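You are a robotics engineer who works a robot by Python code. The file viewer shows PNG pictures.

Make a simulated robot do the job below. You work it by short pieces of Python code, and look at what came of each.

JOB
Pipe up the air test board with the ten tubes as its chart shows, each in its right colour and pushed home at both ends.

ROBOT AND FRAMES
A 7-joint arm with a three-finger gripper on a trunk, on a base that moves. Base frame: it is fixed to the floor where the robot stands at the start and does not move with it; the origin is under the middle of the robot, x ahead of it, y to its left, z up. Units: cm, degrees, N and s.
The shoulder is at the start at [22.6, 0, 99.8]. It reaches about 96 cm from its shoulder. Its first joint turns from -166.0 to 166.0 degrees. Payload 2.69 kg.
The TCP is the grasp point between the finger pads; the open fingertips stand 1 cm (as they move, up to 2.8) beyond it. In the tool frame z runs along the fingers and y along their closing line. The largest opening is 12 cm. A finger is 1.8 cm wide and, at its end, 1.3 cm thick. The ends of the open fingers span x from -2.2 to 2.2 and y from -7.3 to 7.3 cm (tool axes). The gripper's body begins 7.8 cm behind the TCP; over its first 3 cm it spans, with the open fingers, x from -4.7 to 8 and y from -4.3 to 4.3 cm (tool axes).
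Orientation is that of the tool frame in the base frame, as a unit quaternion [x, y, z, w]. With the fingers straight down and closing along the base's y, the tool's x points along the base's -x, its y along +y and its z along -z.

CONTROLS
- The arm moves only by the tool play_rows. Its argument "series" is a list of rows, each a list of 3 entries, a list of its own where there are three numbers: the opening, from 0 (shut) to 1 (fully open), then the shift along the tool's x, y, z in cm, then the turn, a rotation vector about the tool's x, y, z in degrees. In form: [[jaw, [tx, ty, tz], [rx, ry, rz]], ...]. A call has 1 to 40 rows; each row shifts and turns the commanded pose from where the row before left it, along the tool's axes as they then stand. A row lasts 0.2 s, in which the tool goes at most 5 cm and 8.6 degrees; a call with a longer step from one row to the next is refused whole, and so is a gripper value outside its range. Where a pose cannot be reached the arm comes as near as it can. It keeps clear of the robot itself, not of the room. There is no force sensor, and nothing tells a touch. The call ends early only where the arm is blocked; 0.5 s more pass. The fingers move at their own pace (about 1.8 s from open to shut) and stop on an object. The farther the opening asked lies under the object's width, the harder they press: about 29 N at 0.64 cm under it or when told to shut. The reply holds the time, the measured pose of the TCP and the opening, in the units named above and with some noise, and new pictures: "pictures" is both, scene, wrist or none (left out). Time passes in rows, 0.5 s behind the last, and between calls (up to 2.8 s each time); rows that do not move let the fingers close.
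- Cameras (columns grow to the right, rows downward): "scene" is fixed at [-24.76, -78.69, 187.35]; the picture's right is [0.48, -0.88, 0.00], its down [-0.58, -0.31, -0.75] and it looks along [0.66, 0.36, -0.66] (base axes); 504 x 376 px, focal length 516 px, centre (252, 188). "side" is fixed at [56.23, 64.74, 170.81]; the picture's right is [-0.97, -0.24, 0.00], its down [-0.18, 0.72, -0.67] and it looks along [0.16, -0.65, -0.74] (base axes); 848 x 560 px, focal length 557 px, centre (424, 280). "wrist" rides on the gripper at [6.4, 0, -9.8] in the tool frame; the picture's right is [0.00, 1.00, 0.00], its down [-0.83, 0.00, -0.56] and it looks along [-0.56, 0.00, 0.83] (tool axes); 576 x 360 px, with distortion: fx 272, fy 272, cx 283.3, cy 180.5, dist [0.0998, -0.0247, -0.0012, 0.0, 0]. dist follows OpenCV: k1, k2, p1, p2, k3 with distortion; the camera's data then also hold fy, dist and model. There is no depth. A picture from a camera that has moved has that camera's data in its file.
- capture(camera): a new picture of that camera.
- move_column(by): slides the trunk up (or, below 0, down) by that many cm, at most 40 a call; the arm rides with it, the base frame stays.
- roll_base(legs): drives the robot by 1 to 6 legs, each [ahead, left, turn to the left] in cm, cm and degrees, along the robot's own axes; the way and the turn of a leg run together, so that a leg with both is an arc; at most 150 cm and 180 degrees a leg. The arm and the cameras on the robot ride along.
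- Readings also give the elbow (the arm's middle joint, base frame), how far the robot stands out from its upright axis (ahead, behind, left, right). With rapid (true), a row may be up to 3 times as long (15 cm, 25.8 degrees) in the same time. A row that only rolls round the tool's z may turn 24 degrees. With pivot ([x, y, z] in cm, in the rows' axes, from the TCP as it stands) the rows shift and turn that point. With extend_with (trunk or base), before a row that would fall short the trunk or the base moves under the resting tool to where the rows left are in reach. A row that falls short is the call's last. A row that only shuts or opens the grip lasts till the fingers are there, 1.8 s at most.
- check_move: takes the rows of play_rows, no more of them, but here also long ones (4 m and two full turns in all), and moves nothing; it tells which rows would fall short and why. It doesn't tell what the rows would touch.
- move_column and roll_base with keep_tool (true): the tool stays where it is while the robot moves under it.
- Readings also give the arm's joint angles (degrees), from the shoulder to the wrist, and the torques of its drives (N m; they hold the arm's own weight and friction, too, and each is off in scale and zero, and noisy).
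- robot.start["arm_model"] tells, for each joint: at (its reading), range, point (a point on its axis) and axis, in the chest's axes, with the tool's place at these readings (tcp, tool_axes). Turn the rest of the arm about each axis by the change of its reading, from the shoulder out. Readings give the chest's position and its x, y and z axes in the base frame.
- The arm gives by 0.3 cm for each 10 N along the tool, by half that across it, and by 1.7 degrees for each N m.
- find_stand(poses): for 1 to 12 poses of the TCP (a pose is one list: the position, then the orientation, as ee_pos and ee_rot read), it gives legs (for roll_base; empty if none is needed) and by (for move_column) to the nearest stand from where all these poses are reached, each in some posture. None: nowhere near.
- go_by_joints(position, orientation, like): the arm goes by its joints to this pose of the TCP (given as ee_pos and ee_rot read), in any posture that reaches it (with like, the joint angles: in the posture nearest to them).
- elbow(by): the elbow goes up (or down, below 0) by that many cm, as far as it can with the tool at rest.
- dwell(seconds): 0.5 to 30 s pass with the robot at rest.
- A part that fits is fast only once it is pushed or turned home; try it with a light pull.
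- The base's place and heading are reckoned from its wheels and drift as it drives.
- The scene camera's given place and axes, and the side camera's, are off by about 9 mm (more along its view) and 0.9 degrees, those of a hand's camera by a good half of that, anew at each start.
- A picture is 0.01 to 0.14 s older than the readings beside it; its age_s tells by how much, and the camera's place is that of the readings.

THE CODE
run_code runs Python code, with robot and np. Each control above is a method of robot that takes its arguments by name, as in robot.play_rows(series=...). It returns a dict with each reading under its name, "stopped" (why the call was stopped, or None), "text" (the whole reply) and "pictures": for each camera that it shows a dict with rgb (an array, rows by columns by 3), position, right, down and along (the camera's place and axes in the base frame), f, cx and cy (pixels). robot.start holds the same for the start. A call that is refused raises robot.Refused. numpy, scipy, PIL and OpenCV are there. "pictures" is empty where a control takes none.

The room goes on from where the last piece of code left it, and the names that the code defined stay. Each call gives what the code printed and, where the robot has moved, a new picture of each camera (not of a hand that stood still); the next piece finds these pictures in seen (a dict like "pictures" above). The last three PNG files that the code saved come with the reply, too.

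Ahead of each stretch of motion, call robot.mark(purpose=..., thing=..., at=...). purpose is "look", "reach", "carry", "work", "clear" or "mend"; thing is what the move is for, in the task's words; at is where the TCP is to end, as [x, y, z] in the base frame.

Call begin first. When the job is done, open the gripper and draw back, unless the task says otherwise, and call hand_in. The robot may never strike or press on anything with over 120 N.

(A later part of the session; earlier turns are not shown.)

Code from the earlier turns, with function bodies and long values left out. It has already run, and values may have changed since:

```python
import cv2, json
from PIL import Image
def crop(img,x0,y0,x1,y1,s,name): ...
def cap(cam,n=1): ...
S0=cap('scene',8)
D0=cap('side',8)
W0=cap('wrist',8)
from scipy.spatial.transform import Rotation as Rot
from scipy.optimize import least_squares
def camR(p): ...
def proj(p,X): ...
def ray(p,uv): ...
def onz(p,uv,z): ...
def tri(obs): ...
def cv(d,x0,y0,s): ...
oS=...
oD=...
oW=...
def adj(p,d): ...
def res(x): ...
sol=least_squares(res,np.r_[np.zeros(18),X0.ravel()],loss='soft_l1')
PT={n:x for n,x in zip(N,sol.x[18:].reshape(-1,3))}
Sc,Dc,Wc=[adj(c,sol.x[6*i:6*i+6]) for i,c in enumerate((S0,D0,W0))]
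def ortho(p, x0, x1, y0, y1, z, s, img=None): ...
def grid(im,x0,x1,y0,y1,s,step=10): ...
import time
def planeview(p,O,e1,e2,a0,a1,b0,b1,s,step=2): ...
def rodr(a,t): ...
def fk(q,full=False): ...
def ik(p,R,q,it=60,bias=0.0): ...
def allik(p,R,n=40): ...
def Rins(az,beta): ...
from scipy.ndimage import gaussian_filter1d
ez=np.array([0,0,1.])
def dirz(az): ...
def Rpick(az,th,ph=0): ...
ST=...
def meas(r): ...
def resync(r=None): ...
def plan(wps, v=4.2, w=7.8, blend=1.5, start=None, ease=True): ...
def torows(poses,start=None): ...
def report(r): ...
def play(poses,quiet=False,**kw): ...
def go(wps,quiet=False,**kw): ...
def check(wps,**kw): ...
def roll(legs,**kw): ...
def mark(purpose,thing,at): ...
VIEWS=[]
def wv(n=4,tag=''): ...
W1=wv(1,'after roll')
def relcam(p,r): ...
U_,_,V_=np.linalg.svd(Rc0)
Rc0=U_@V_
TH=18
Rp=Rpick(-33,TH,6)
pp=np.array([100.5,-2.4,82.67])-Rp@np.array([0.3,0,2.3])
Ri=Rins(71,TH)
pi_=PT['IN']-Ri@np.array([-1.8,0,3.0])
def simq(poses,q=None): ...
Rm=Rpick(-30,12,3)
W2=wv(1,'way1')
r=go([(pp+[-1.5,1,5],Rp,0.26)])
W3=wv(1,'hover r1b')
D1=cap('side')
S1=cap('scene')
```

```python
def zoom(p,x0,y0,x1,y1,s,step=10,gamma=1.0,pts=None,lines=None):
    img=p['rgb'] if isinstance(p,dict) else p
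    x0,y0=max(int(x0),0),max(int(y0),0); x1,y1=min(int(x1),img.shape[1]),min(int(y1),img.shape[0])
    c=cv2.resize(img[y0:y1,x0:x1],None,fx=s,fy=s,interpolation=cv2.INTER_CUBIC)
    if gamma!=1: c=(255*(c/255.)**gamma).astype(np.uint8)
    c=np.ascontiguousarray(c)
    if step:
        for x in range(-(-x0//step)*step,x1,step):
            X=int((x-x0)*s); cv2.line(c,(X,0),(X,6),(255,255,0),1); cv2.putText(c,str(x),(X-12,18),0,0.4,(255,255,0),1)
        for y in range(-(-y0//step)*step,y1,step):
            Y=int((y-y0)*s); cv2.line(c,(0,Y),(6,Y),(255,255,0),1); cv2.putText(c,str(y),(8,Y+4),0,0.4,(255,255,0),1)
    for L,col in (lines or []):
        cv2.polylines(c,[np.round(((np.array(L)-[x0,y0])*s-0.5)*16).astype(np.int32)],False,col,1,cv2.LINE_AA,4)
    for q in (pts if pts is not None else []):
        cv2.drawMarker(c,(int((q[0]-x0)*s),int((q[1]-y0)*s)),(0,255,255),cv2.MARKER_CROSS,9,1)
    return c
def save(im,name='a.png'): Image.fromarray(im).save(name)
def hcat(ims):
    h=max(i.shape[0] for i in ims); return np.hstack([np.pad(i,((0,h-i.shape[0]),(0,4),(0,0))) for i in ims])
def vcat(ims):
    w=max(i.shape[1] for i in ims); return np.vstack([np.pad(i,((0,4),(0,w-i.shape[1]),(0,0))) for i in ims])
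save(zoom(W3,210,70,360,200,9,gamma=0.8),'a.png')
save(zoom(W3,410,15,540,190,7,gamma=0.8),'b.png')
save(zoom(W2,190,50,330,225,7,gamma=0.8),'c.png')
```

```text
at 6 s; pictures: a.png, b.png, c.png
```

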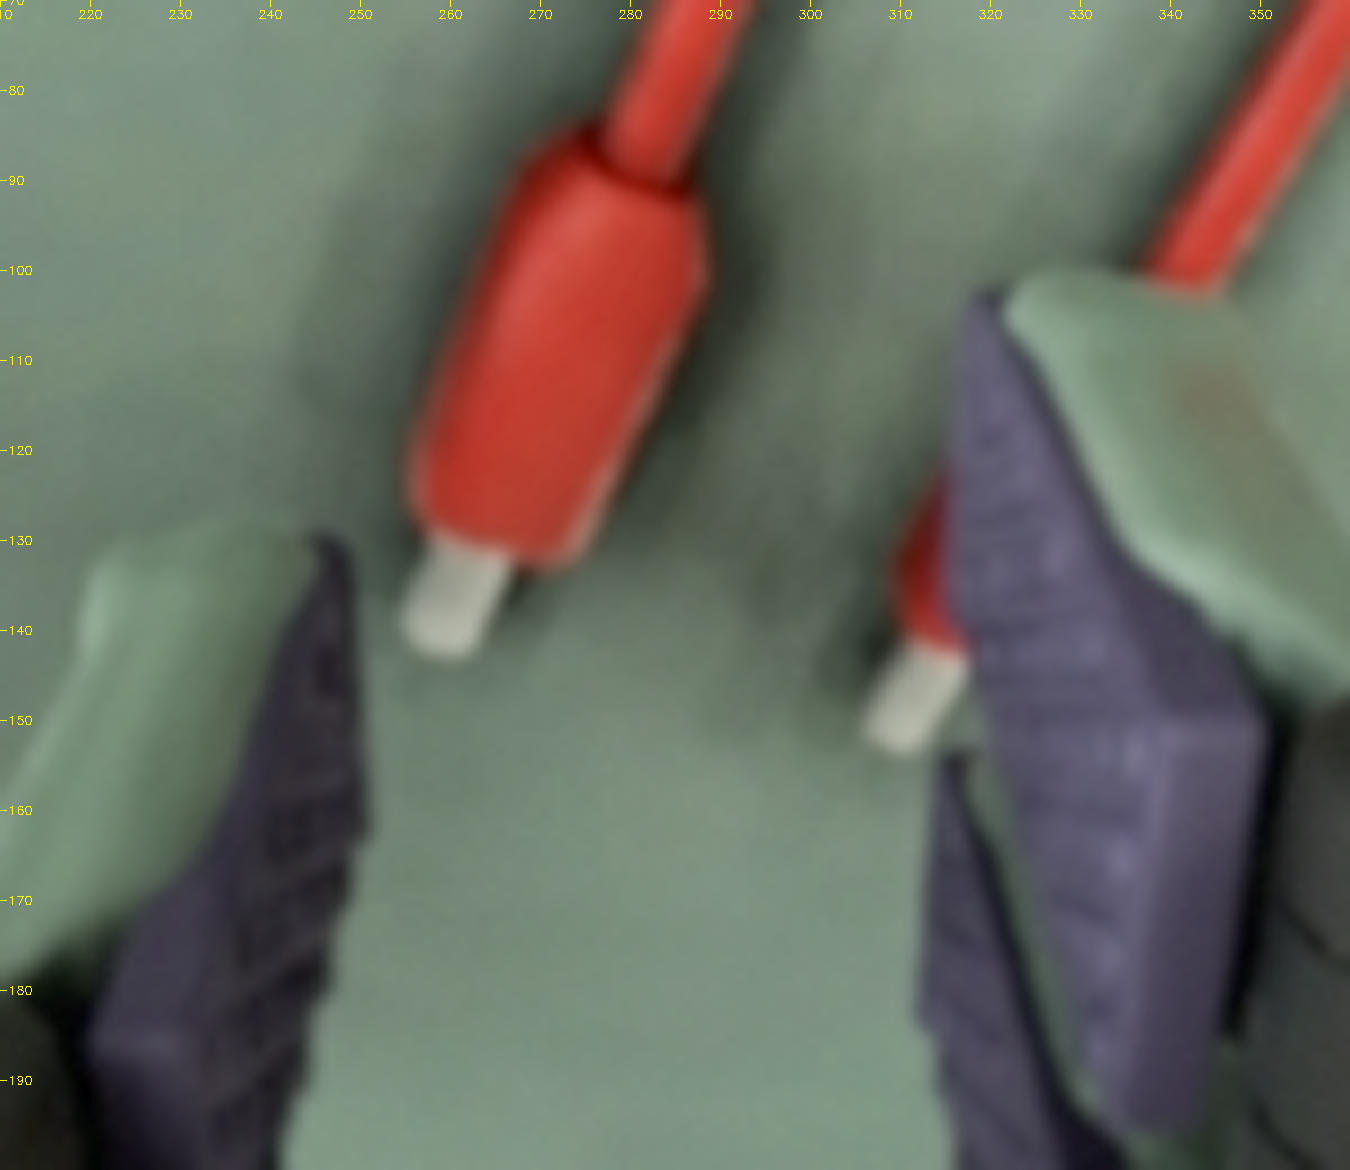

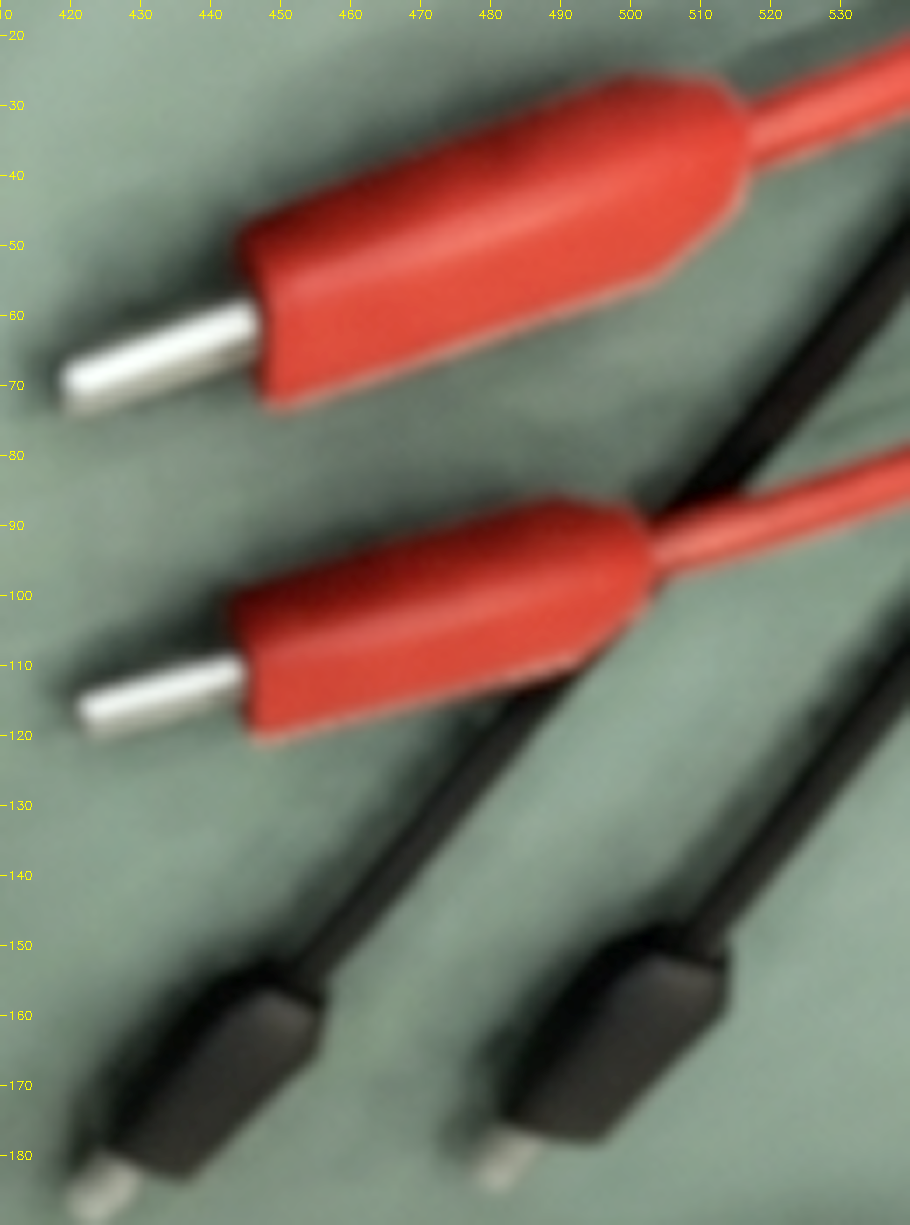

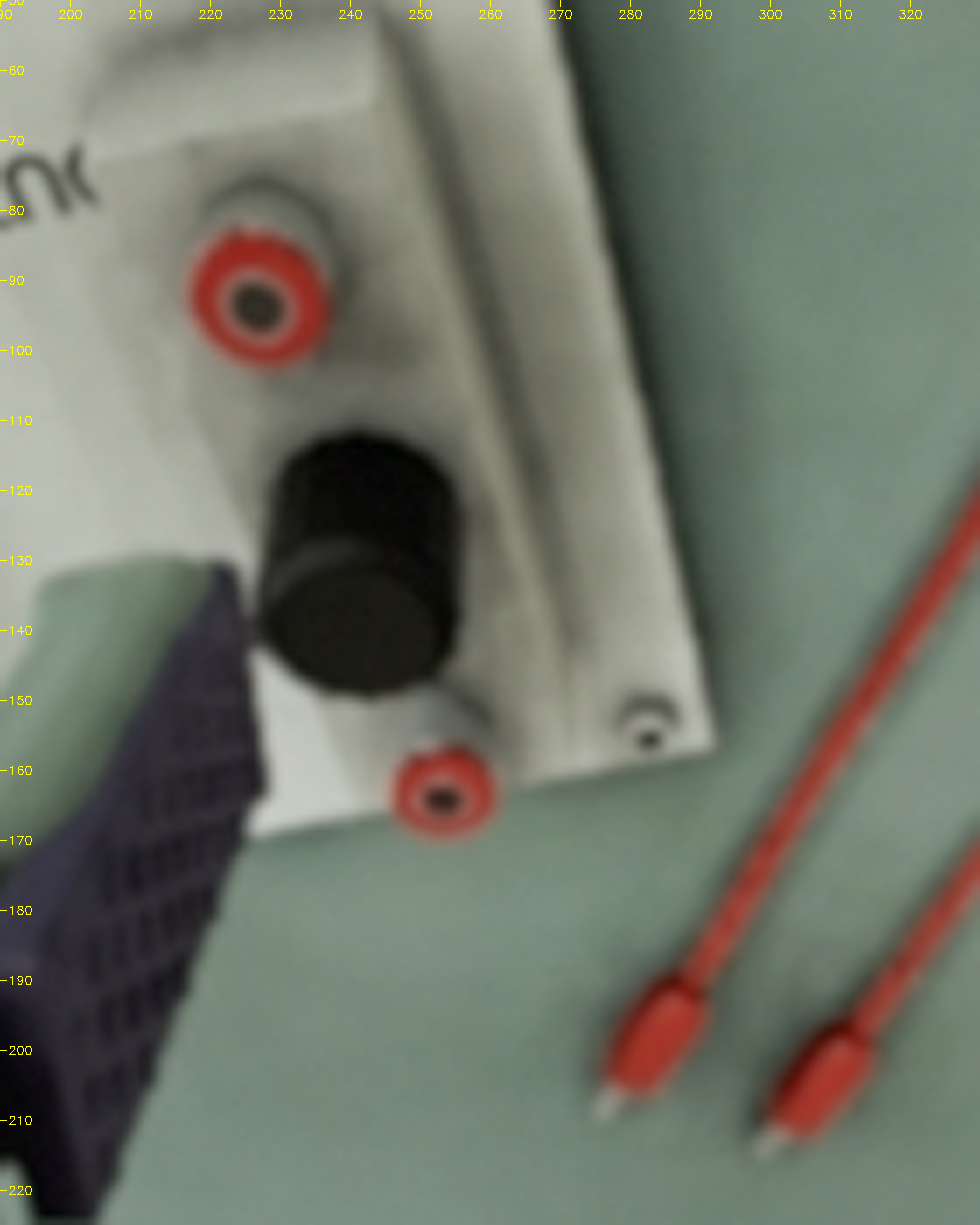

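```python
from scipy.ndimage import map_coordinates
from scipy.optimize import minimize
from scipy.spatial import ConvexHull
def samp(img,uv):
    if img.ndim==2: return map_coordinates(img,[uv[...,1]-.5,uv[...,0]-.5],order=1,mode='nearest')
    return np.stack([samp(img[...,k],uv) for k in range(img.shape[2])],-1)
def ringfit(p,X,search=0.6,rmax=0.6,step=0.06,angmask=None):
    img=p['rgb'].astype(np.float32); rr=np.linspace(0.03,rmax,14); aa=np.linspace(0,2*np.pi,32,endpoint=False)
    off=np.stack([np.outer(rr,np.cos(aa)),np.outer(rr,np.sin(aa)),np.zeros((len(rr),len(aa)))],-1)
    def cost(d):
        v=samp(img,proj(p,(off+X+[d[0],d[1],0]).reshape(-1,3))).reshape(len(rr),len(aa),3)
        m=v.mean(1,keepdims=True); return ((v-m)**2).sum()/(((v-v.mean((0,1)))**2).sum()+3e3)
    g=np.arange(-search,search+1e-6,step); best=min(((cost((a,b)),a,b) for a in g for b in g))
    s=minimize(cost,best[1:],method='Nelder-Mead',options=dict(xatol=1e-3,fatol=1e-5,initial_simplex=np.array(best[1:])+np.array([[0,0],[.04,0],[0,.04]])))
    Y=X+[s.x[0],s.x[1],0]; return proj(p,Y)[0],Y,s.fun
OBS={}  # (view index or 'D'/'S') -> {name:uv}
ims=[]
for vi,ns in ((0,['AIR','OUT','IN','1A','1B']),(2,['OUT','IN','GA','GB','LB'])):
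    p=VIEWS[vi]; OBS[vi]={}
    for n in ns:
        X=PT[n]
        g={(2,'OUT'):(226.6,93.8),(2,'IN'):(253.2,164.1),(2,'GA'):(99.6,119.2),(2,'GB'):(147.2,176),(2,'LB'):(57.2,192.8)}.get((vi,n),oW.get(n))
        uv,Y,c=ringfit(p,onz(p,g,X[2]),0.2); OBS[vi][n]=uv; print(vi,n,uv,np.array(g),Y-X,round(c,2))
        ims.append(zoom(p,uv[0]-15,uv[1]-15,uv[0]+15,uv[1]+15,8,step=0,pts=[uv],gamma=0.7))
save(vcat([hcat(ims[:5]),hcat(ims[5:])]),'a.png')
# plug model: s along the axis, 0 at the sleeve's front face, + towards the stem
PM=dict(a=0.65,b=0.6,n=4.,L=3.0,Lt=0.55,k=0.62,rs=0.27,Ls=1.3)
def plugaxes(az,pitch=0,roll=0):
    s=dirz(az)*np.cos(np.radians(pitch))-ez*np.sin(np.radians(pitch)); y=dirz(az+90); z=np.cross(s,y)
    return rodr(s,np.radians(roll))@np.array([s,y,z]).T
def plugpts(F,A,M=None):
    M=M or PM; t=np.linspace(0,2*np.pi,40,endpoint=False); c,s=np.cos(t),np.sin(t)
    y=M['a']*np.sign(c)*np.abs(c)**(2/M['n']); z=M['b']*np.sign(s)*np.abs(s)**(2/M['n']); o=np.ones_like(t)
    sl=np.r_[np.c_[0*o,y,z],np.c_[(-M['L']+M['Lt'])*o,y,z],np.c_[-M['L']*o,y*M['k'],z*M['k']]]
    st=np.r_[np.c_[0*o,M['rs']*c,M['rs']*s],np.c_[(M['Ls']-.06)*o,M['rs']*c,M['rs']*s],np.c_[M['Ls']*o,(M['rs']-.06)*c,(M['rs']-.06)*s]]
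    return F+sl@A.T,F+st@A.T
def hull(p,X):
    uv=proj(p,X); h=ConvexHull(uv); return uv[h.vertices]
def sdist(H,q):
    E=np.roll(H,-1,0)-H; Nn=np.c_[E[:,1],-E[:,0]]/(np.linalg.norm(E,axis=1)[:,None]+1e-9)
    return ((q[:,None,:]-H[None])*Nn[None]).sum(-1).max(1)
def pluglines(p,F,A,M=None):
    out=[]
    for X in plugpts(F,A,M):
        H=hull(p,X); out.append((np.r_[H,H[:1]],(0,255,255)))
    return out
def chan(p,col):
    f=p['rgb'].astype(np.float32)
    return {'r':f[...,0]-f[...,1],'b':f[...,2]-f[...,0],'k':-np.sqrt(f.mean(2))*16,'s':f[...,0]}[col]
def edges(p,H,ch,rng_=4,thr=4,skip=None):
    Hc=np.r_[H,H[:1]]; d=np.r_[0,np.cumsum(np.linalg.norm(np.diff(Hc,axis=0),axis=1))]
    t=np.linspace(0,d[-1],max(int(d[-1]/1.5),12),endpoint=False)
    f=lambda t:np.c_[np.interp(t%d[-1],d,Hc[:,0]),np.interp(t%d[-1],d,Hc[:,1])]
    P_=f(t); T=f(t+1)-f(t-1); T/=np.linalg.norm(T,axis=1)[:,None]; Nn=np.c_[T[:,1],-T[:,0]]
    o=np.arange(-rng_,rng_+.01,.25); v=samp(ch,P_[:,None]+o[None,:,None]*Nn[:,None])
    g=-gaussian_filter1d(v,3,axis=1,order=1,mode='nearest')*4; i=g.argmax(1); ok=(g.max(1)>thr)&(i>0)&(i<len(o)-1)
    Q=P_+o[i][:,None]*Nn
    if skip is not None: ok&=~skip(P_)
    return Q[ok]
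def plugedges(p,F,A,col,rng_=4,M=None,mask=None):
    sl,st=plugpts(F,A,M); H1,H2=hull(p,sl),hull(p,st); L=(M or PM)['L']
    t=np.linspace(0,6.28,12); tb=np.r_[[F+A@[s_,.33*np.cos(a),.33*np.sin(a)] for a in t for s_ in(-L,-L-1.5)]]; H3=hull(p,tb)
    mk=(lambda q:np.zeros(len(q),bool)) if mask is None else mask
    e1=edges(p,H1,chan(p,col),rng_,skip=lambda q:(sdist(H3,q)<1.5)|mk(q)|((sdist(H2,q)<1)&(col=='k')))
    e2=edges(p,H2,chan(p,'s'),rng_,thr=3,skip=lambda q:(sdist(H1,q)<2)|mk(q))
    return e1,e2
for nm,tip,rear in (('r1b',(258.5,140),(280.5,89)),('r2n',(420,70),(515,36)),('r2f',(422.5,117),(502,94))):
    a=onz(W3,tip,82.6); b=onz(W3,rear,82.6); print(nm,a,b,np.linalg.norm(a-b),np.degrees(np.arctan2(*(a-b)[[1,0]])))
```

```text
0 AIR [181.5 207. ] [182.  205.6] [ 0.4  -0.12  0.  ] 0.1
0 OUT [167.68 275.6 ] [168.4 274.8] [ 0.51 -0.16  0.  ] 0.15
0 IN [161.47 307.44] [161.6 306. ] [ 0.83 -0.13  0.  ] 0.35
0 1A [ 17.85 183.16] [ 18.8 182. ] [ 0.43 -0.42  0.  ] 0.06
0 1B [ 12.1  157.05] [ 13.2 156. ] [ 0.34 -0.39  0.  ] 0.33
2 OUT [226.82  93.99] [226.6  93.8] [-0.4  -0.03  0.  ] 0.01
2 IN [253.3  164.41] [253.2 164.1] [-0.23  0.02  0.  ] 0.02
2 GA [ 99.29 119.54] [ 99.6 119.2] [-0.43 -0.26  0.  ] 0.03
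2 GB [147.68 177.96] [147.2 176. ] [-0.21 -0.29  0.  ] 0.45
2 LB [ 53.66 193.4 ] [ 57.2 192.8] [-0.48 -0.76  0.  ] 0.68
r1b [101.54  -4.45  82.6 ] [99.09 -0.95 82.6 ] 4.272266126812192 -55.05205453944413
r2n [103.08   6.25  82.6 ] [104.25  10.78  82.6 ] 4.682084198329958 -104.42826635458606
r2f [106.95   5.71  82.6 ] [108.29  10.24  82.6 ] 4.727974802064718 -106.37958820970682
at 6 s; pictures: a.png
```

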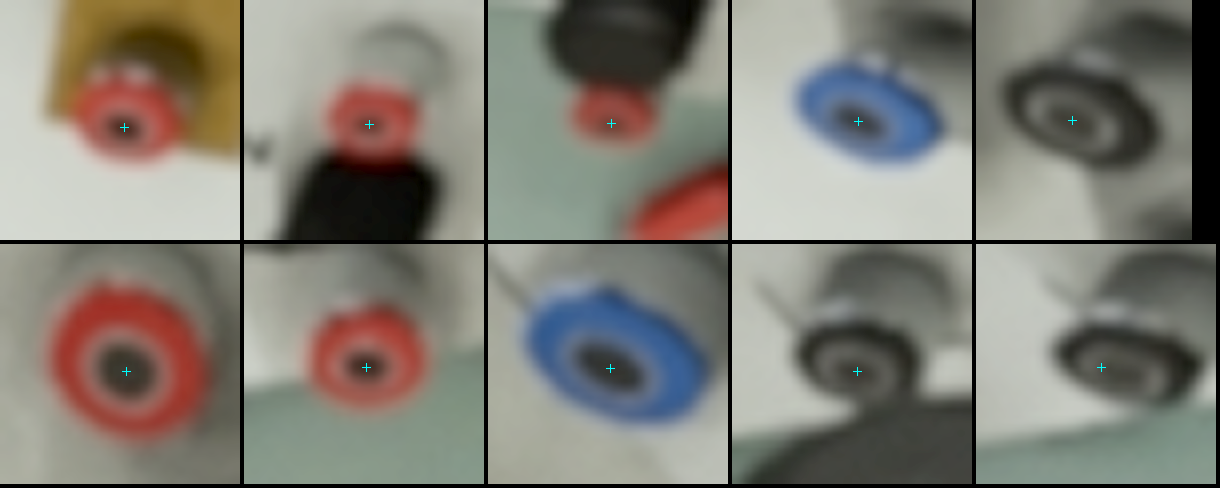

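```python
# refine ring centres in the fixed cameras
for key,c,o in (('D',Dc,oD),('S',Sc,oS)):
    OBS[key]={}
    for n in o:
        if n in('AIR','P','IN','OUT') or (len(n)==2 and n[1] in 'AB'):
            X=PT.get(n); 
            if X is None: X=onz(c,o[n],86.9); PT[n]=X
            uv,Y,cs=ringfit(c,onz(c,o[n],X[2]),0.24,rmax=0.55 if n[-1]!='B' else 0.5)
            if n[-1]!='B': OBS[key][n]=uv
            print(key,n,uv-o[n],round(cs,2),end=' | ')
print()
uv,Y,c=ringfit(W2,onz(W2,(57.2,192.8),87.2),0.12,rmax=0.45); OBS[2]['LB']=uv; print(uv,c)
uv,Y,c=ringfit(W2,onz(W2,(147.2,177),87.2),0.12,rmax=0.45); OBS[2]['GB']=uv; print(uv,c)
# initial plug poses: centre of sleeve, azimuth, colour
PL={'r1b':(100.5,-2.4,-55),'r1a':(103.9,-0.1,-56),'r2n':(104.4,8.5,-102),'r2f':(108.3,7.9,-101),'k3a':(117.4,9.7,-31),'k3b':(114.7,5.7,-42),
'b2a':(102.6,-20.2,44),'b2b':(105.3,-23.15,42),'k1a':(72.6,32.6,149),'k1b':(70.2,28.4,153),'k2a':(81.15,35.65,50),'k2b':(84.15,33.5,51),'b1a':(116.4,22.05,22),'b1b':(118,18.9,22)}
PLF={n:np.r_[np.array([v[0],v[1],82.6])+1.5*dirz(v[2]),v[2]] for n,v in PL.items()}
def overlay(p,names):
    L=[]
    for n in names:
        F=PLF[n]; Y=(F[:3]-p['position'])@camR(p)
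        if Y[2]>3 and abs(Y[0]/Y[2])<1.1 and abs(Y[1]/Y[2])<.7: L+=pluglines(p,F[:3],plugaxes(F[3]))
    return L
save(zoom(W3,60,0,576,260,3,lines=overlay(W3,PLF),step=20),'a.png')
save(zoom(W2,160,130,520,280,4,lines=overlay(W2,PLF),step=20),'b.png')
save(zoom(W1,100,0,400,330,4,lines=overlay(W1,PLF),step=20),'c.png')
```

```text
D SB [-0.22  0.95] 0.34 | D SA [ 0.26 -0.58] 0.12 | D FB [-0.57  1.07] 0.45 | D FA [ 0.08 -0.47] 0.08 | D LB [ 0.25 -0.82] 0.54 | D LA [ 0.04 -0.72] 0.11 | D GB [ 0.07 -0.94] 0.57 | D GA [ 0.43 -0.27] 0.11 | D IN [-0.13 -0.25] 0.11 | D OUT [ 0.27 -0.42] 0.05 | D AIR [ 0.06 -0.39] 0.05 | D P [ 0.09 -0.09] 0.05 | D 1A [ 0.38 -0.42] 0.06 | D 1B [ 0.44 -0.16] 0.24 | D 2A [ 0.34 -0.45] 0.05 | D 2B [ 0.04 -0.28] 0.38 | D 3A [ 0.09 -0.54] 0.1 | D 4A [ 1.24 -0.64] 0.17 | S P [-0.03 -0.4 ] 0.15 | S 1A [-0.03 -0.43] 0.15 | S 1B [ 0.02 -0.28] 0.29 | S 2A [-0.12 -0.67] 0.12 | S 2B [0.17 0.7 ] 0.55 | S 3A [-0.09 -0.54] 0.17 | S 3B [-0.65 -0.28] 0.28 | S 4A [ 0.3  -0.39] 0.13 | S 4B [-0.21 -0.48] 0.44 | S GA [ 0.29 -0.51] 0.14 | S GB [-0.04 -0.19] 0.16 | S LA [ 0.06 -0.42] 0.14 | S LB [ 0.25 -0.19] 0.18 | S FA [ 0.23 -0.63] 0.13 | S FB [ 0.11 -0.4 ] 0.13 | S SA [ 0.07 -0.69] 0.13 | S SB [-0.18 -0.33] 0.15 | 
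[ 60.04 194.6 ] 0.5671610236167908
[147.58 178.23] 0.08902899920940399
at 6 s; pictures: a.png, b.png, c.png
```

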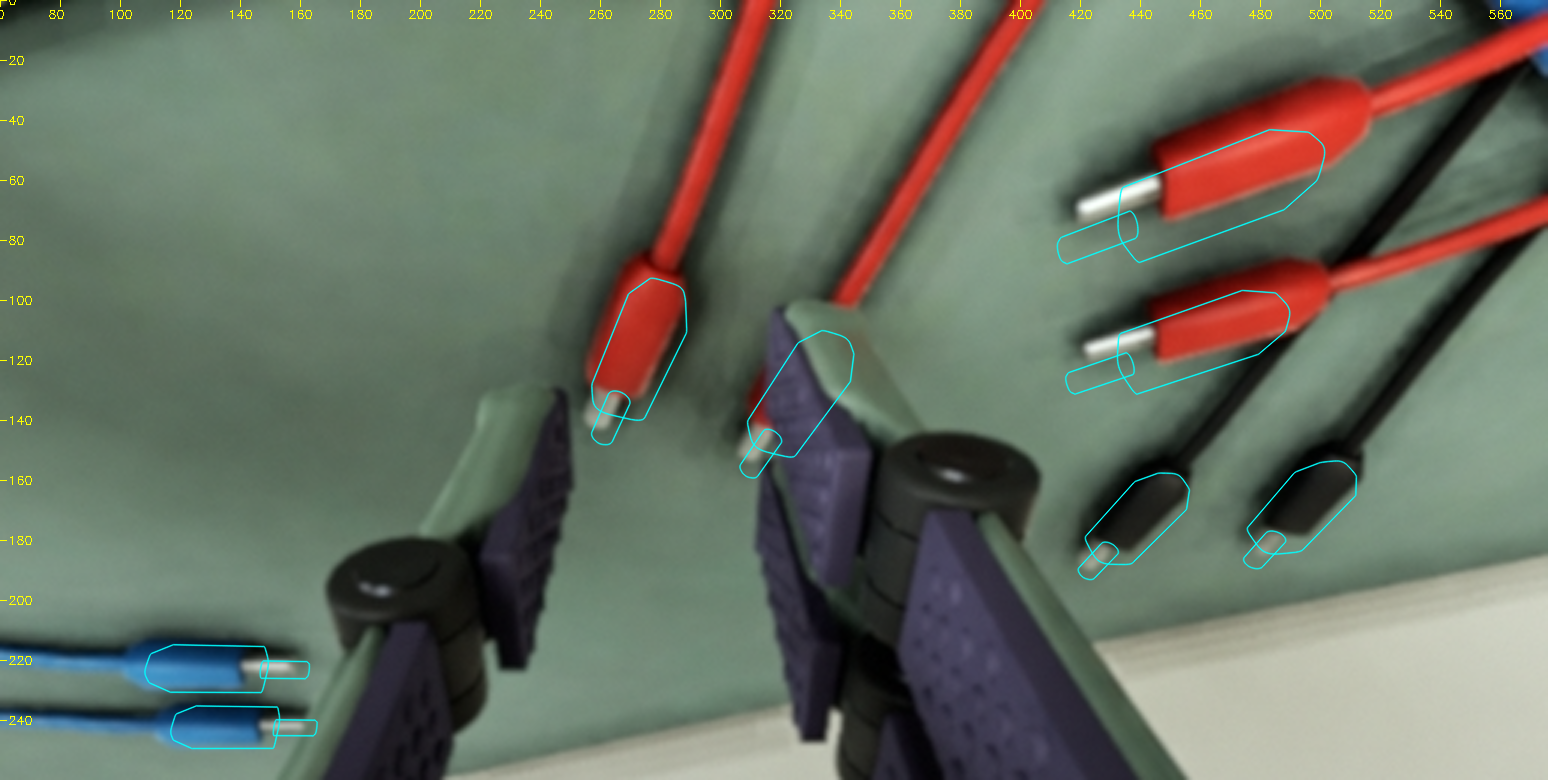

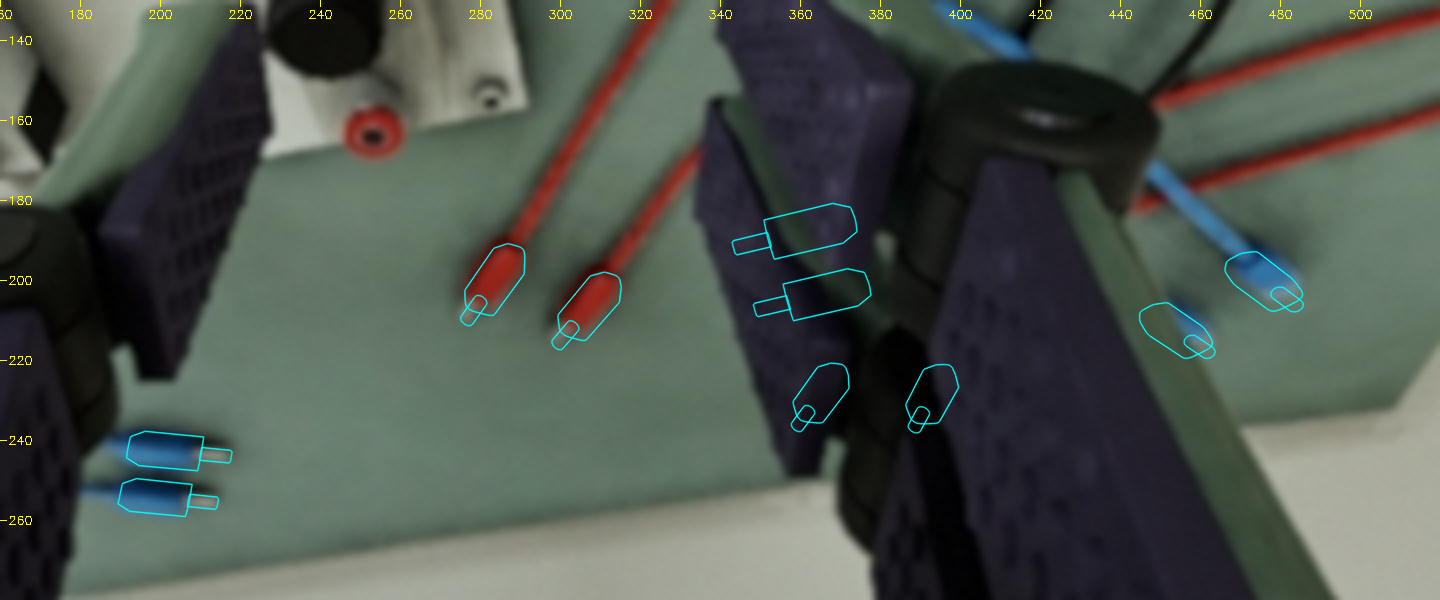

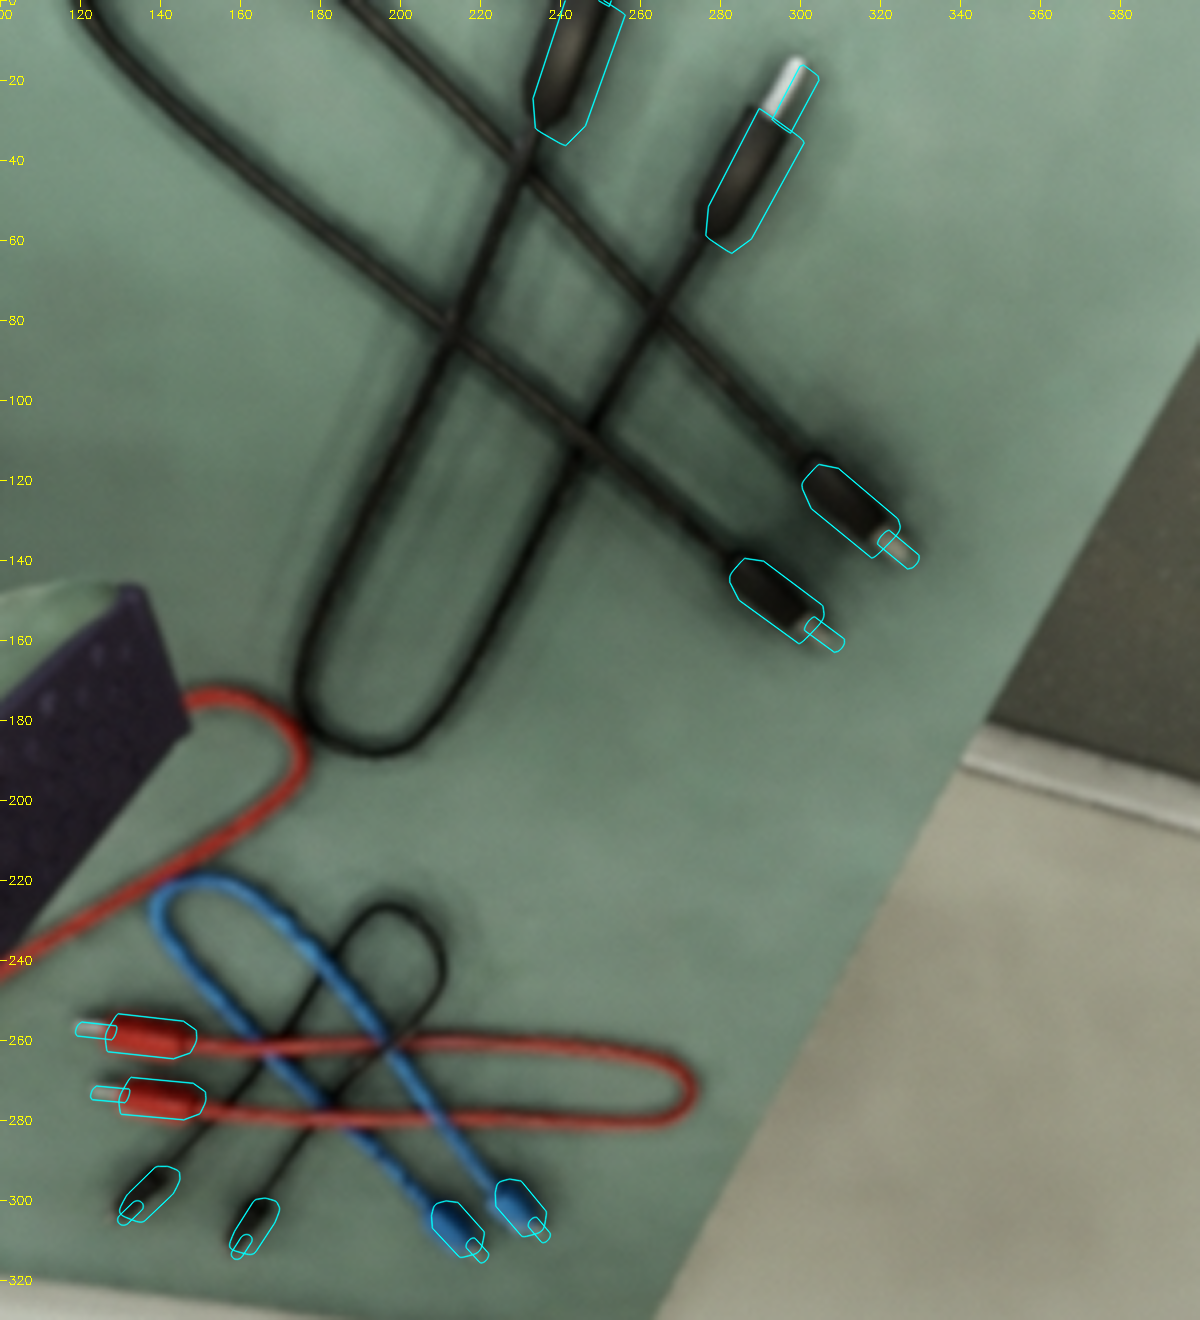

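```python
CAMS=lambda k: Dc if k=='D' else Sc if k=='S' else VIEWS[k]
def outline_score(p,F,A,col,M=None):
    sl,st=plugpts(F,A,M); H=hull(p,sl); Hc=np.r_[H,H[:1]]; d=np.r_[0,np.cumsum(np.linalg.norm(np.diff(Hc,axis=0),axis=1))]
    t=np.linspace(0,d[-1],60,endpoint=False); f=lambda t:np.c_[np.interp(t%d[-1],d,Hc[:,0]),np.interp(t%d[-1],d,Hc[:,1])]
    P_=f(t); T=f(t+1)-f(t-1); T/=np.linalg.norm(T,axis=1)[:,None]; return P_,np.c_[T[:,1],-T[:,0]]
def shiftfit(p,F,A,col,R_=16):
    P_,Nn=outline_score(p,F,A,col); ch=chan(p,col); best=(-1e9,0,0)
    for dx in np.arange(-R_,R_+1):
        for dy in np.arange(-R_,R_+1):
            s=(samp(ch,P_+[dx,dy]-2*Nn)-samp(ch,P_+[dx,dy]+2*Nn)).mean()
            if s>best[0]: best=(s,dx,dy)
    q=dict(p); q['cx']=p['cx']+best[1]; q['cy']=p['cy']+best[2]; return q
EDG={}
use={0:['r1a','r1b','r2n','r2f','k1a','k1b','k2a','k2b'],1:['r2n','r2f','b1a','b1b','k1a','k2a','k2b'],2:['r1a','r1b','b2a','b2b','b1a'],3:['r1b','r2n','r2f','b2a','b2b'],'D':['r1a','r1b','r2n','r2f','b1a','b1b','b2a','b2b','k1a','k1b','k2a','k2b']}
for k,ns in use.items():
    for n in ns:
        p=CAMS(k); F=PLF[n]; A=plugaxes(F[3]); q=shiftfit(p,F[:3],A,n[0],18 if k==3 else 3 if k=='D' else 5)
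        EDG[k,n]=plugedges(q,F[:3],A,n[0],5 if k==3 else 2.5)
OBS[2].pop('LB',None); OBS['D'].pop('4A',None); OBS[0].pop('IN',None)
OBS[2]['sFL']=np.array([282.6,155.4]); OBS['D']['sFL']=oD['sFL']; OBS['D']['sFR']=oD['sFR'];OBS['S']['sFR']=oS['sFR'];OBS['D']['sNL']=oD['sNL'];OBS[0]['sNL']=oW['sNL']
def wcam(p,he,drift=np.zeros(3),noise=np.zeros(6)):
    R=camR(p); pos=np.array(p['position'])+R@he[:3]+noise[:3]; R=Rot.from_rotvec(np.radians(noise[3:])).as_matrix()@R@Rot.from_rotvec(np.radians(he[3:])).as_matrix()
    Z=rodr(ez,np.radians(drift[2])); c=np.array([70,0,0.]); pos=Z@(pos-c)+c+[drift[0],drift[1],0]; R=Z@R
    q=dict(p); q['position']=pos; q['right'],q['down'],q['along']=R.T; return q
pn=[n for n in PT if sum(n in o for o in OBS.values())>1]; gn=sorted({n for k,n in EDG}); mk_=list(PM)
def unpack(x):
    i=0
    def take(n):
        nonlocal i; i+=n; return x[i-n:i]
    return take(6),take(3),take(6),take(6),take(24).reshape(4,6),take(3*len(pn)).reshape(-1,3),take(3*len(gn)).reshape(-1,3),take(1)[0],dict(zip(mk_,take(len(mk_))))
def res2(x,show=False):
    he,dr,dS,dD,nz,X,G,zc,M=unpack(x); r=[he[:3]/0.35,he[3:]/0.35,dr/[.4,.4,.4],dS/[.7,.7,.7,.6,.6,.6],dD/[.7,.7,.7,.6,.6,.6],(nz/([.06]*3+[.06]*3)).ravel()]
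    cams={'S':adj(S0,dS),'D':adj(D0,dD)}
    for k in range(4): cams[k]=wcam(VIEWS[k],he,dr*(k>0),nz[k])
    for k,o in OBS.items():
        ns=[n for n in o if n in pn]
        e=(proj(cams[k],X[[pn.index(n) for n in ns]])-np.array([o[n] for n in ns])); r.append((e/0.3).ravel())
        if show: print(k,dict(zip(ns,np.round(np.linalg.norm(e,axis=1),1).tolist())))
    for grp in (['GA','LA','FA','SA','GB'],['1A','2A','3A','1B'],['IN','OUT']):
        z=X[[pn.index(n) for n in grp if n in pn],2]; r.append((z-z.mean())/0.02)
    PP={n:plugpts(np.r_[g[:2],zc],plugaxes(g[2]),M) for n,g in zip(gn,G)}
    for (k,n),(e1,e2) in EDG.items():
        for e,Xp in zip((e1,e2),PP[n]):
            if len(e): 
                d=sdist(hull(cams[k],Xp),e); r.append(d/(1.2 if n[0]!='k' else 2.5))
        if show: print(k,n,round(float(np.std(sdist(hull(cams[k],PP[n][0]),e1))),2),round(float(np.mean(sdist(hull(cams[k],PP[n][0]),e1))),2),end=' | ')
    r.append([(M['n']-4)/2])
    return np.concatenate(r)
x0=np.r_[np.zeros(9),sol.x[:12],np.zeros(24),np.array([PT[n] for n in pn]).ravel(),np.array([PLF[n][[0,1,3]] for n in gn]).ravel(),82.7,[PM[k] for k in mk_]]
t0=time.time(); s2=least_squares(res2,x0,loss='soft_l1',max_nfev=15,x_scale='jac'); print(time.time()-t0,s2.cost)
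res2(s2.x,True); he,dr,dS,dD,nz,X,G,zc,M=unpack(s2.x); print(); print('he',he,'dr',dr,dS,dD,nz,zc,{k:round(float(v),3) for k,v in M.items()})
for n,x in zip(pn,X): print(n,x,end=' ')
```

```text
26.22106695175171 120.68584538070343
0 {'AIR': 0.1, 'OUT': 0.0, '1A': 0.1, 'sNL': 0.2}
2 {'OUT': 0.0, 'IN': 0.0, 'GA': 0.1, 'sFL': 0.2}
D {'SA': 0.2, 'FA': 0.1, 'LA': 0.0, 'GA': 0.1, 'IN': 0.1, 'OUT': 0.1, 'AIR': 0.1, 'P': 0.1, '1A': 0.0, '2A': 0.1, '3A': 0.1, 'sFL': 0.9, 'sFR': 0.1, 'sNL': 0.3}
S {'P': 0.1, '1A': 0.1, '2A': 0.1, '3A': 0.1, 'GA': 0.3, 'LA': 0.1, 'FA': 0.2, 'SA': 0.1, 'sFR': 0.1}
0 r1a 0.23 -0.33 | 0 r1b 0.17 -0.41 | 0 r2n 0.32 -0.03 | 0 r2f 0.85 -0.23 | 0 k1a 0.32 -0.49 | 0 k1b 0.19 -0.26 | 0 k2a 0.3 -0.44 | 0 k2b 0.24 -0.56 | 1 r2n 0.31 -0.01 | 1 r2f 0.31 0.03 | 1 b1a 0.3 -0.52 | 1 b1b 0.22 -0.56 | 1 k1a 0.3 0.1 | 1 k2a 0.42 -0.41 | 1 k2b 0.26 -0.47 | 2 r1a 0.27 -0.44 | 2 r1b 0.33 -0.37 | 2 b2a 0.25 -0.06 | 2 b2b 0.42 -0.22 | 2 b1a 0.48 -0.56 | 3 r1b 0.28 0.05 | 3 r2n 0.62 0.23 | 3 r2f 0.63 0.38 | 3 b2a 0.41 -0.1 | 3 b2b 0.31 -0.21 | D r1a 0.22 0.04 | D r1b 0.25 -0.05 | D r2n 0.23 -0.12 | D r2f 0.19 -0.19 | D b1a 0.6 -0.34 | D b1b 0.55 -0.54 | D b2a 0.28 -0.23 | D b2b 0.46 -0.37 | D k1a 0.25 -0.12 | D k1b 0.21 -0.13 | D k2a 0.33 -0.08 | D k2b 0.22 -0.11 | 
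he [0.14 0.05 0.08 0.21 0.12 0.11] dr [0.07 0.11 0.12] [ 0.38  1.19 -0.41  0.52  0.74  0.61] [-0.75 -0.14 -0.08 -0.36 -0.35 -0.01] [[-0.   -0.01  0.01  0.01  0.04 -0.01]
 [-0.01  0.02 -0.01  0.02  0.01  0.04]
 [-0.01 -0.02  0.03  0.02 -0.02 -0.04]
 [ 0.02  0.01 -0.02 -0.2  -0.   -0.  ]] 83.04623503364532 {'a': 0.597, 'b': 0.487, 'n': 8.336, 'L': 2.913, 'Lt': 0.547, 'k': 0.635, 'rs': 0.168, 'Ls': 1.447}
1A [65.38 -9.01 87.5 ] 2A [ 63.4  -14.84  87.5 ] 3A [ 61.46 -20.7   87.49] AIR [68.8   7.39 87.54] FA [ 71.33 -25.8   87.86] GA [77.44 -7.28 87.86] IN [88.31  0.86 88.04] LA [ 74.41 -16.52  87.86] OUT [80.79  3.36 88.04] P [65.96 -1.86 87.5 ] SA [ 68.25 -35.06  87.86] sFL [92.05  2.48 83.82] sFR [ 76.35 -44.71  83.72] sNL [63.85 11.85 83.46]
at 6 s; pictures: none, as the robot has not moved
```

```python
cams={'S':adj(S0,dS),'D':adj(D0,dD)}
for k in range(4): cams[k]=wcam(VIEWS[k],he,dr*(k>0),nz[k])
GP={n:np.r_[g[:2],zc,g[2]] for n,g in zip(gn,G)}
def pz(k,n,s=8,m=None):
    p=cams[k]; F=GP[n]; A=plugaxes(F[3]); L=pluglines(p,F[:3],A,M); uv=np.vstack([l[0] for l in L]); lo=uv.min(0)-6; hi=uv.max(0)+6
    im=zoom(p,lo[0],lo[1],hi[0],hi[1],s,step=0,lines=L,gamma=0.75)
    for e in EDG[k,n]:
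        for q in e: cv2.circle(im,(int((q[0]-max(int(lo[0]),0))*s),int((q[1]-max(int(lo[1]),0))*s)),1,(255,255,0),-1)
    return im
save(vcat([hcat([pz(3,'r1b'),pz(3,'r2n')]),hcat([pz(3,'r2f'),pz(3,'b2a')]),hcat([pz(1,'k1a'),pz(1,'k2a'),pz(1,'r2n'),pz(2,'r1b'),pz(2,'b2a')])]),'a.png')
print(GP)
```

```text
{'b1a': array([116.52,  22.88,  83.05,  22.62]), 'b1b': array([118.13,  19.82,  83.05,  24.61]), 'b2a': array([102.9 , -18.42,  83.05,  44.66]), 'b2b': array([105.62, -21.27,  83.05,  44.67]), 'k1a': array([ 71.12,  33.36,  83.05, 147.92]), 'k1b': array([ 68.6 ,  29.23,  83.05, 152.6 ]), 'k2a': array([81.43, 36.73, 83.05, 46.92]), 'k2b': array([84.45, 34.58, 83.05, 47.31]), 'r1a': array([103.81,  -0.47,  83.05, -55.56]), 'r1b': array([100.67,  -2.85,  83.05, -54.81]), 'r2f': array([ 107.08,    7.4 ,   83.05, -106.76]), 'r2n': array([ 103.25,    7.93,   83.05, -104.01])}
at 6 s; pictures: a.png
```

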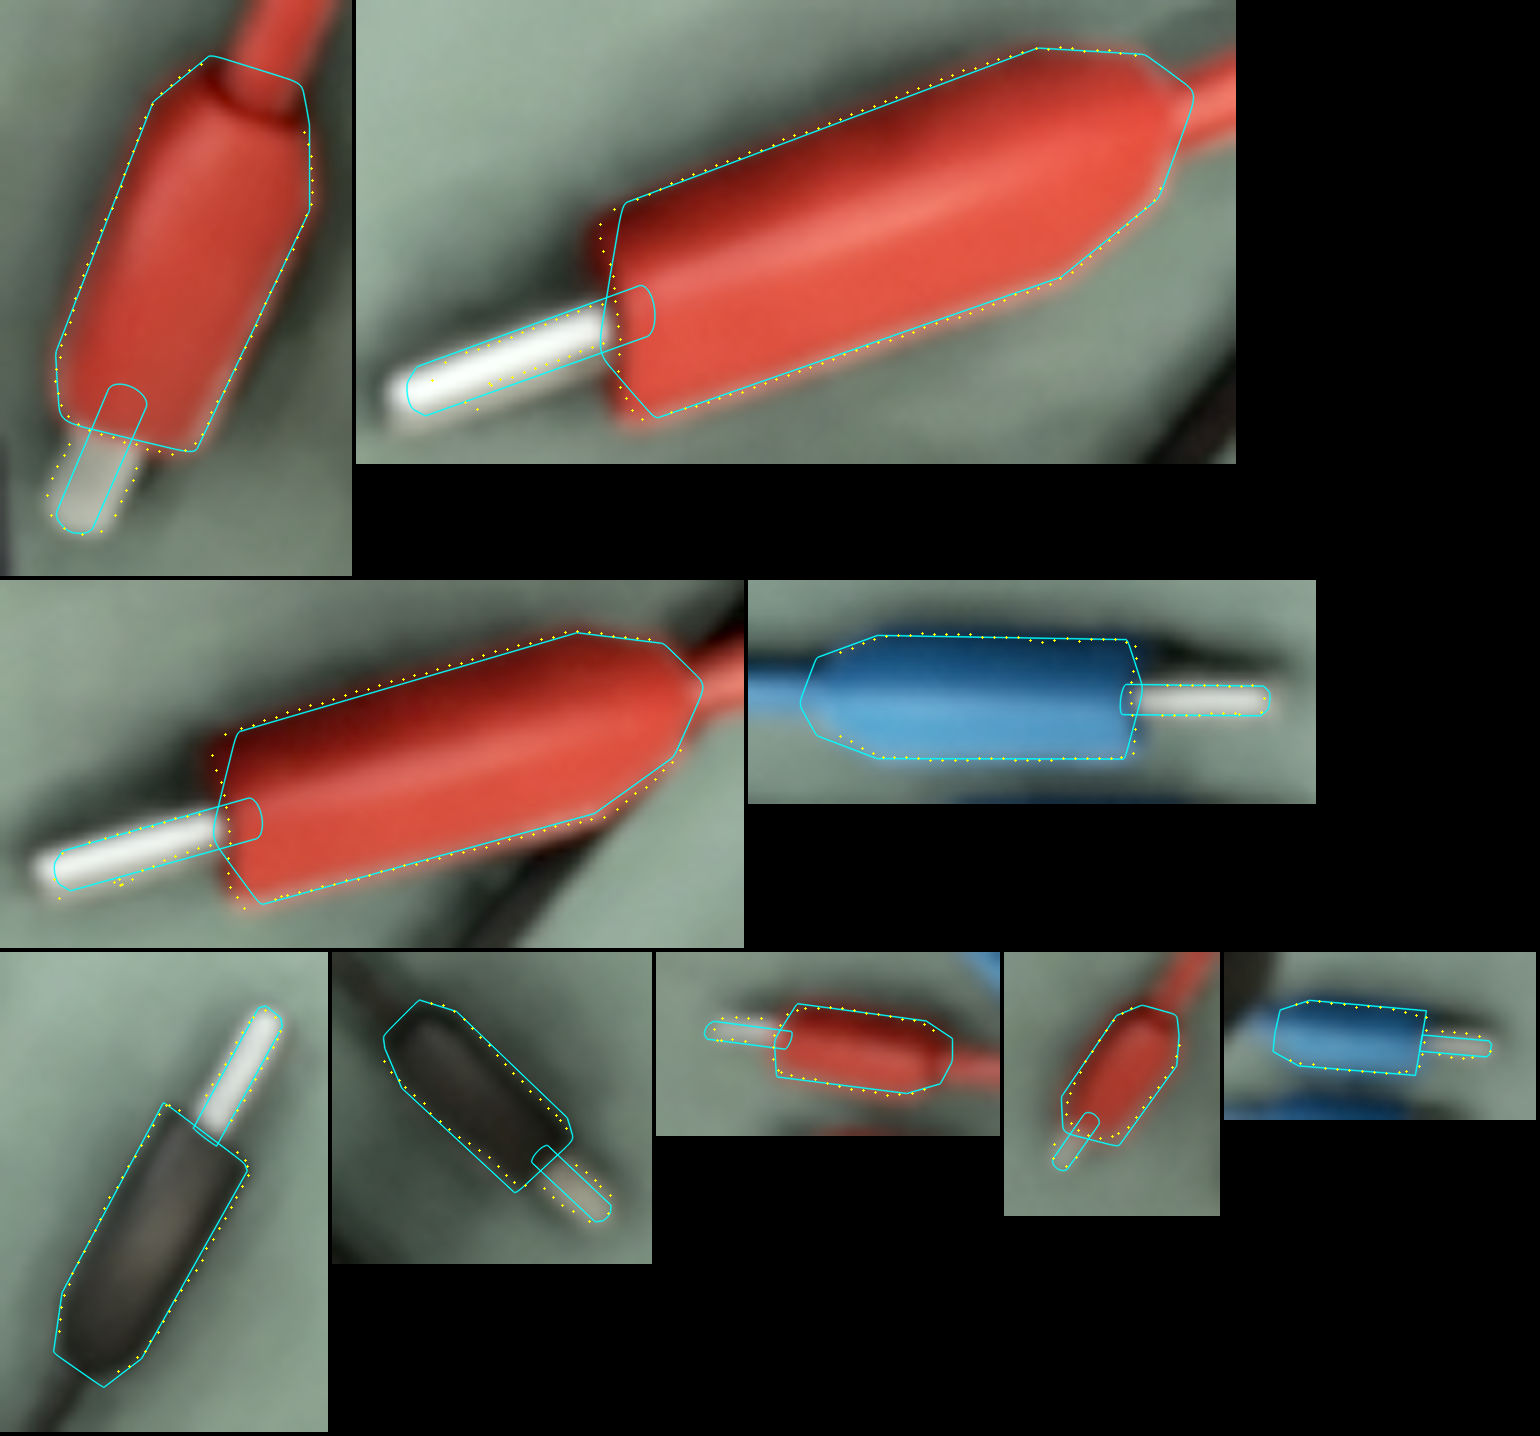

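```python
print([relcam(VIEWS[i],VIEWS[i]['last']) for i in (1,2,3)])
def toolcam(p=None,he_=None):
    he_=he if he_ is None else he_
    q=dict(p or W3); R=Rot.from_rotvec(np.radians(REL[3:])).as_matrix()@Rc0
    q['position']=REL[:3]+R@he_[:3]; R=R@Rot.from_rotvec(np.radians(he_[3:])).as_matrix(); q['right'],q['down'],q['along']=R.T; return q
REL=np.array([6.5,-0.07,-9.63,0.07,0.23,-0.25])
TC=toolcam(); print(TC['position'])
def onx(p,uv,x):
    v=ray(p,uv); return p['position']+v*(x-p['position'][0])/v[0]
for uv,x in (((248,129.5),.9),((251.3,162.5),-.9),((318,102.5),2.2),((315,137),.4),((314.5,154),-.4),((312,184),-2.2)):
    v=ray(TC,uv); y=np.sign(uv[0]-283)*3.11/2
    print(onx(TC,uv,x),TC['position']+v*(y-TC['position'][1])/v[1])
def padlines(p,o,zt,L=3.6):
    out=[]
    for x0,x1,y in((-.9,.9,-o/2),(.4,2.2,o/2),(-2.2,-.4,o/2)):
        out.append((proj(p,[[x0,y,zt-L],[x0,y,zt],[x1,y,zt],[x1,y,zt-L]]),(255,255,0)))
    return out
save(hcat([zoom(W3,210,90,360,260,5,gamma=0.7,lines=padlines(TC,3.11,2.75)),zoom(W2,185,90,390,260,5,gamma=0.7,lines=padlines(TC,5.41,2.75))]),'a.png')
save(zoom(W1,20,100,570,310,3,gamma=0.7,lines=padlines(TC,12.03,1.0)),'b.png')
```

```text
[(array([ 6.54,  0.06, -9.55]), array([ 0.14,  0.26, -0.23])), (array([ 6.48, -0.07, -9.64]), array([-0.03,  0.24, -0.27])), (array([ 6.53, -0.06, -9.64]), array([ 0.07,  0.26, -0.22]))]
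[ 6.41  0.07 -9.59]
[ 0.9  -1.68  3.38] [ 1.28 -1.55  2.48]
[-0.9  -1.6   3.17] [-0.68 -1.55  2.79]
[2.2  1.79 3.61] [2.78 1.55 1.8 ]
[0.4  1.78 3.6 ] [1.18 1.55 1.89]
[-0.4   1.77  3.22] [0.46 1.55 1.6 ]
[-2.2   1.74  3.04] [-1.27  1.56  1.67]
at 6 s; pictures: a.png, b.png
```

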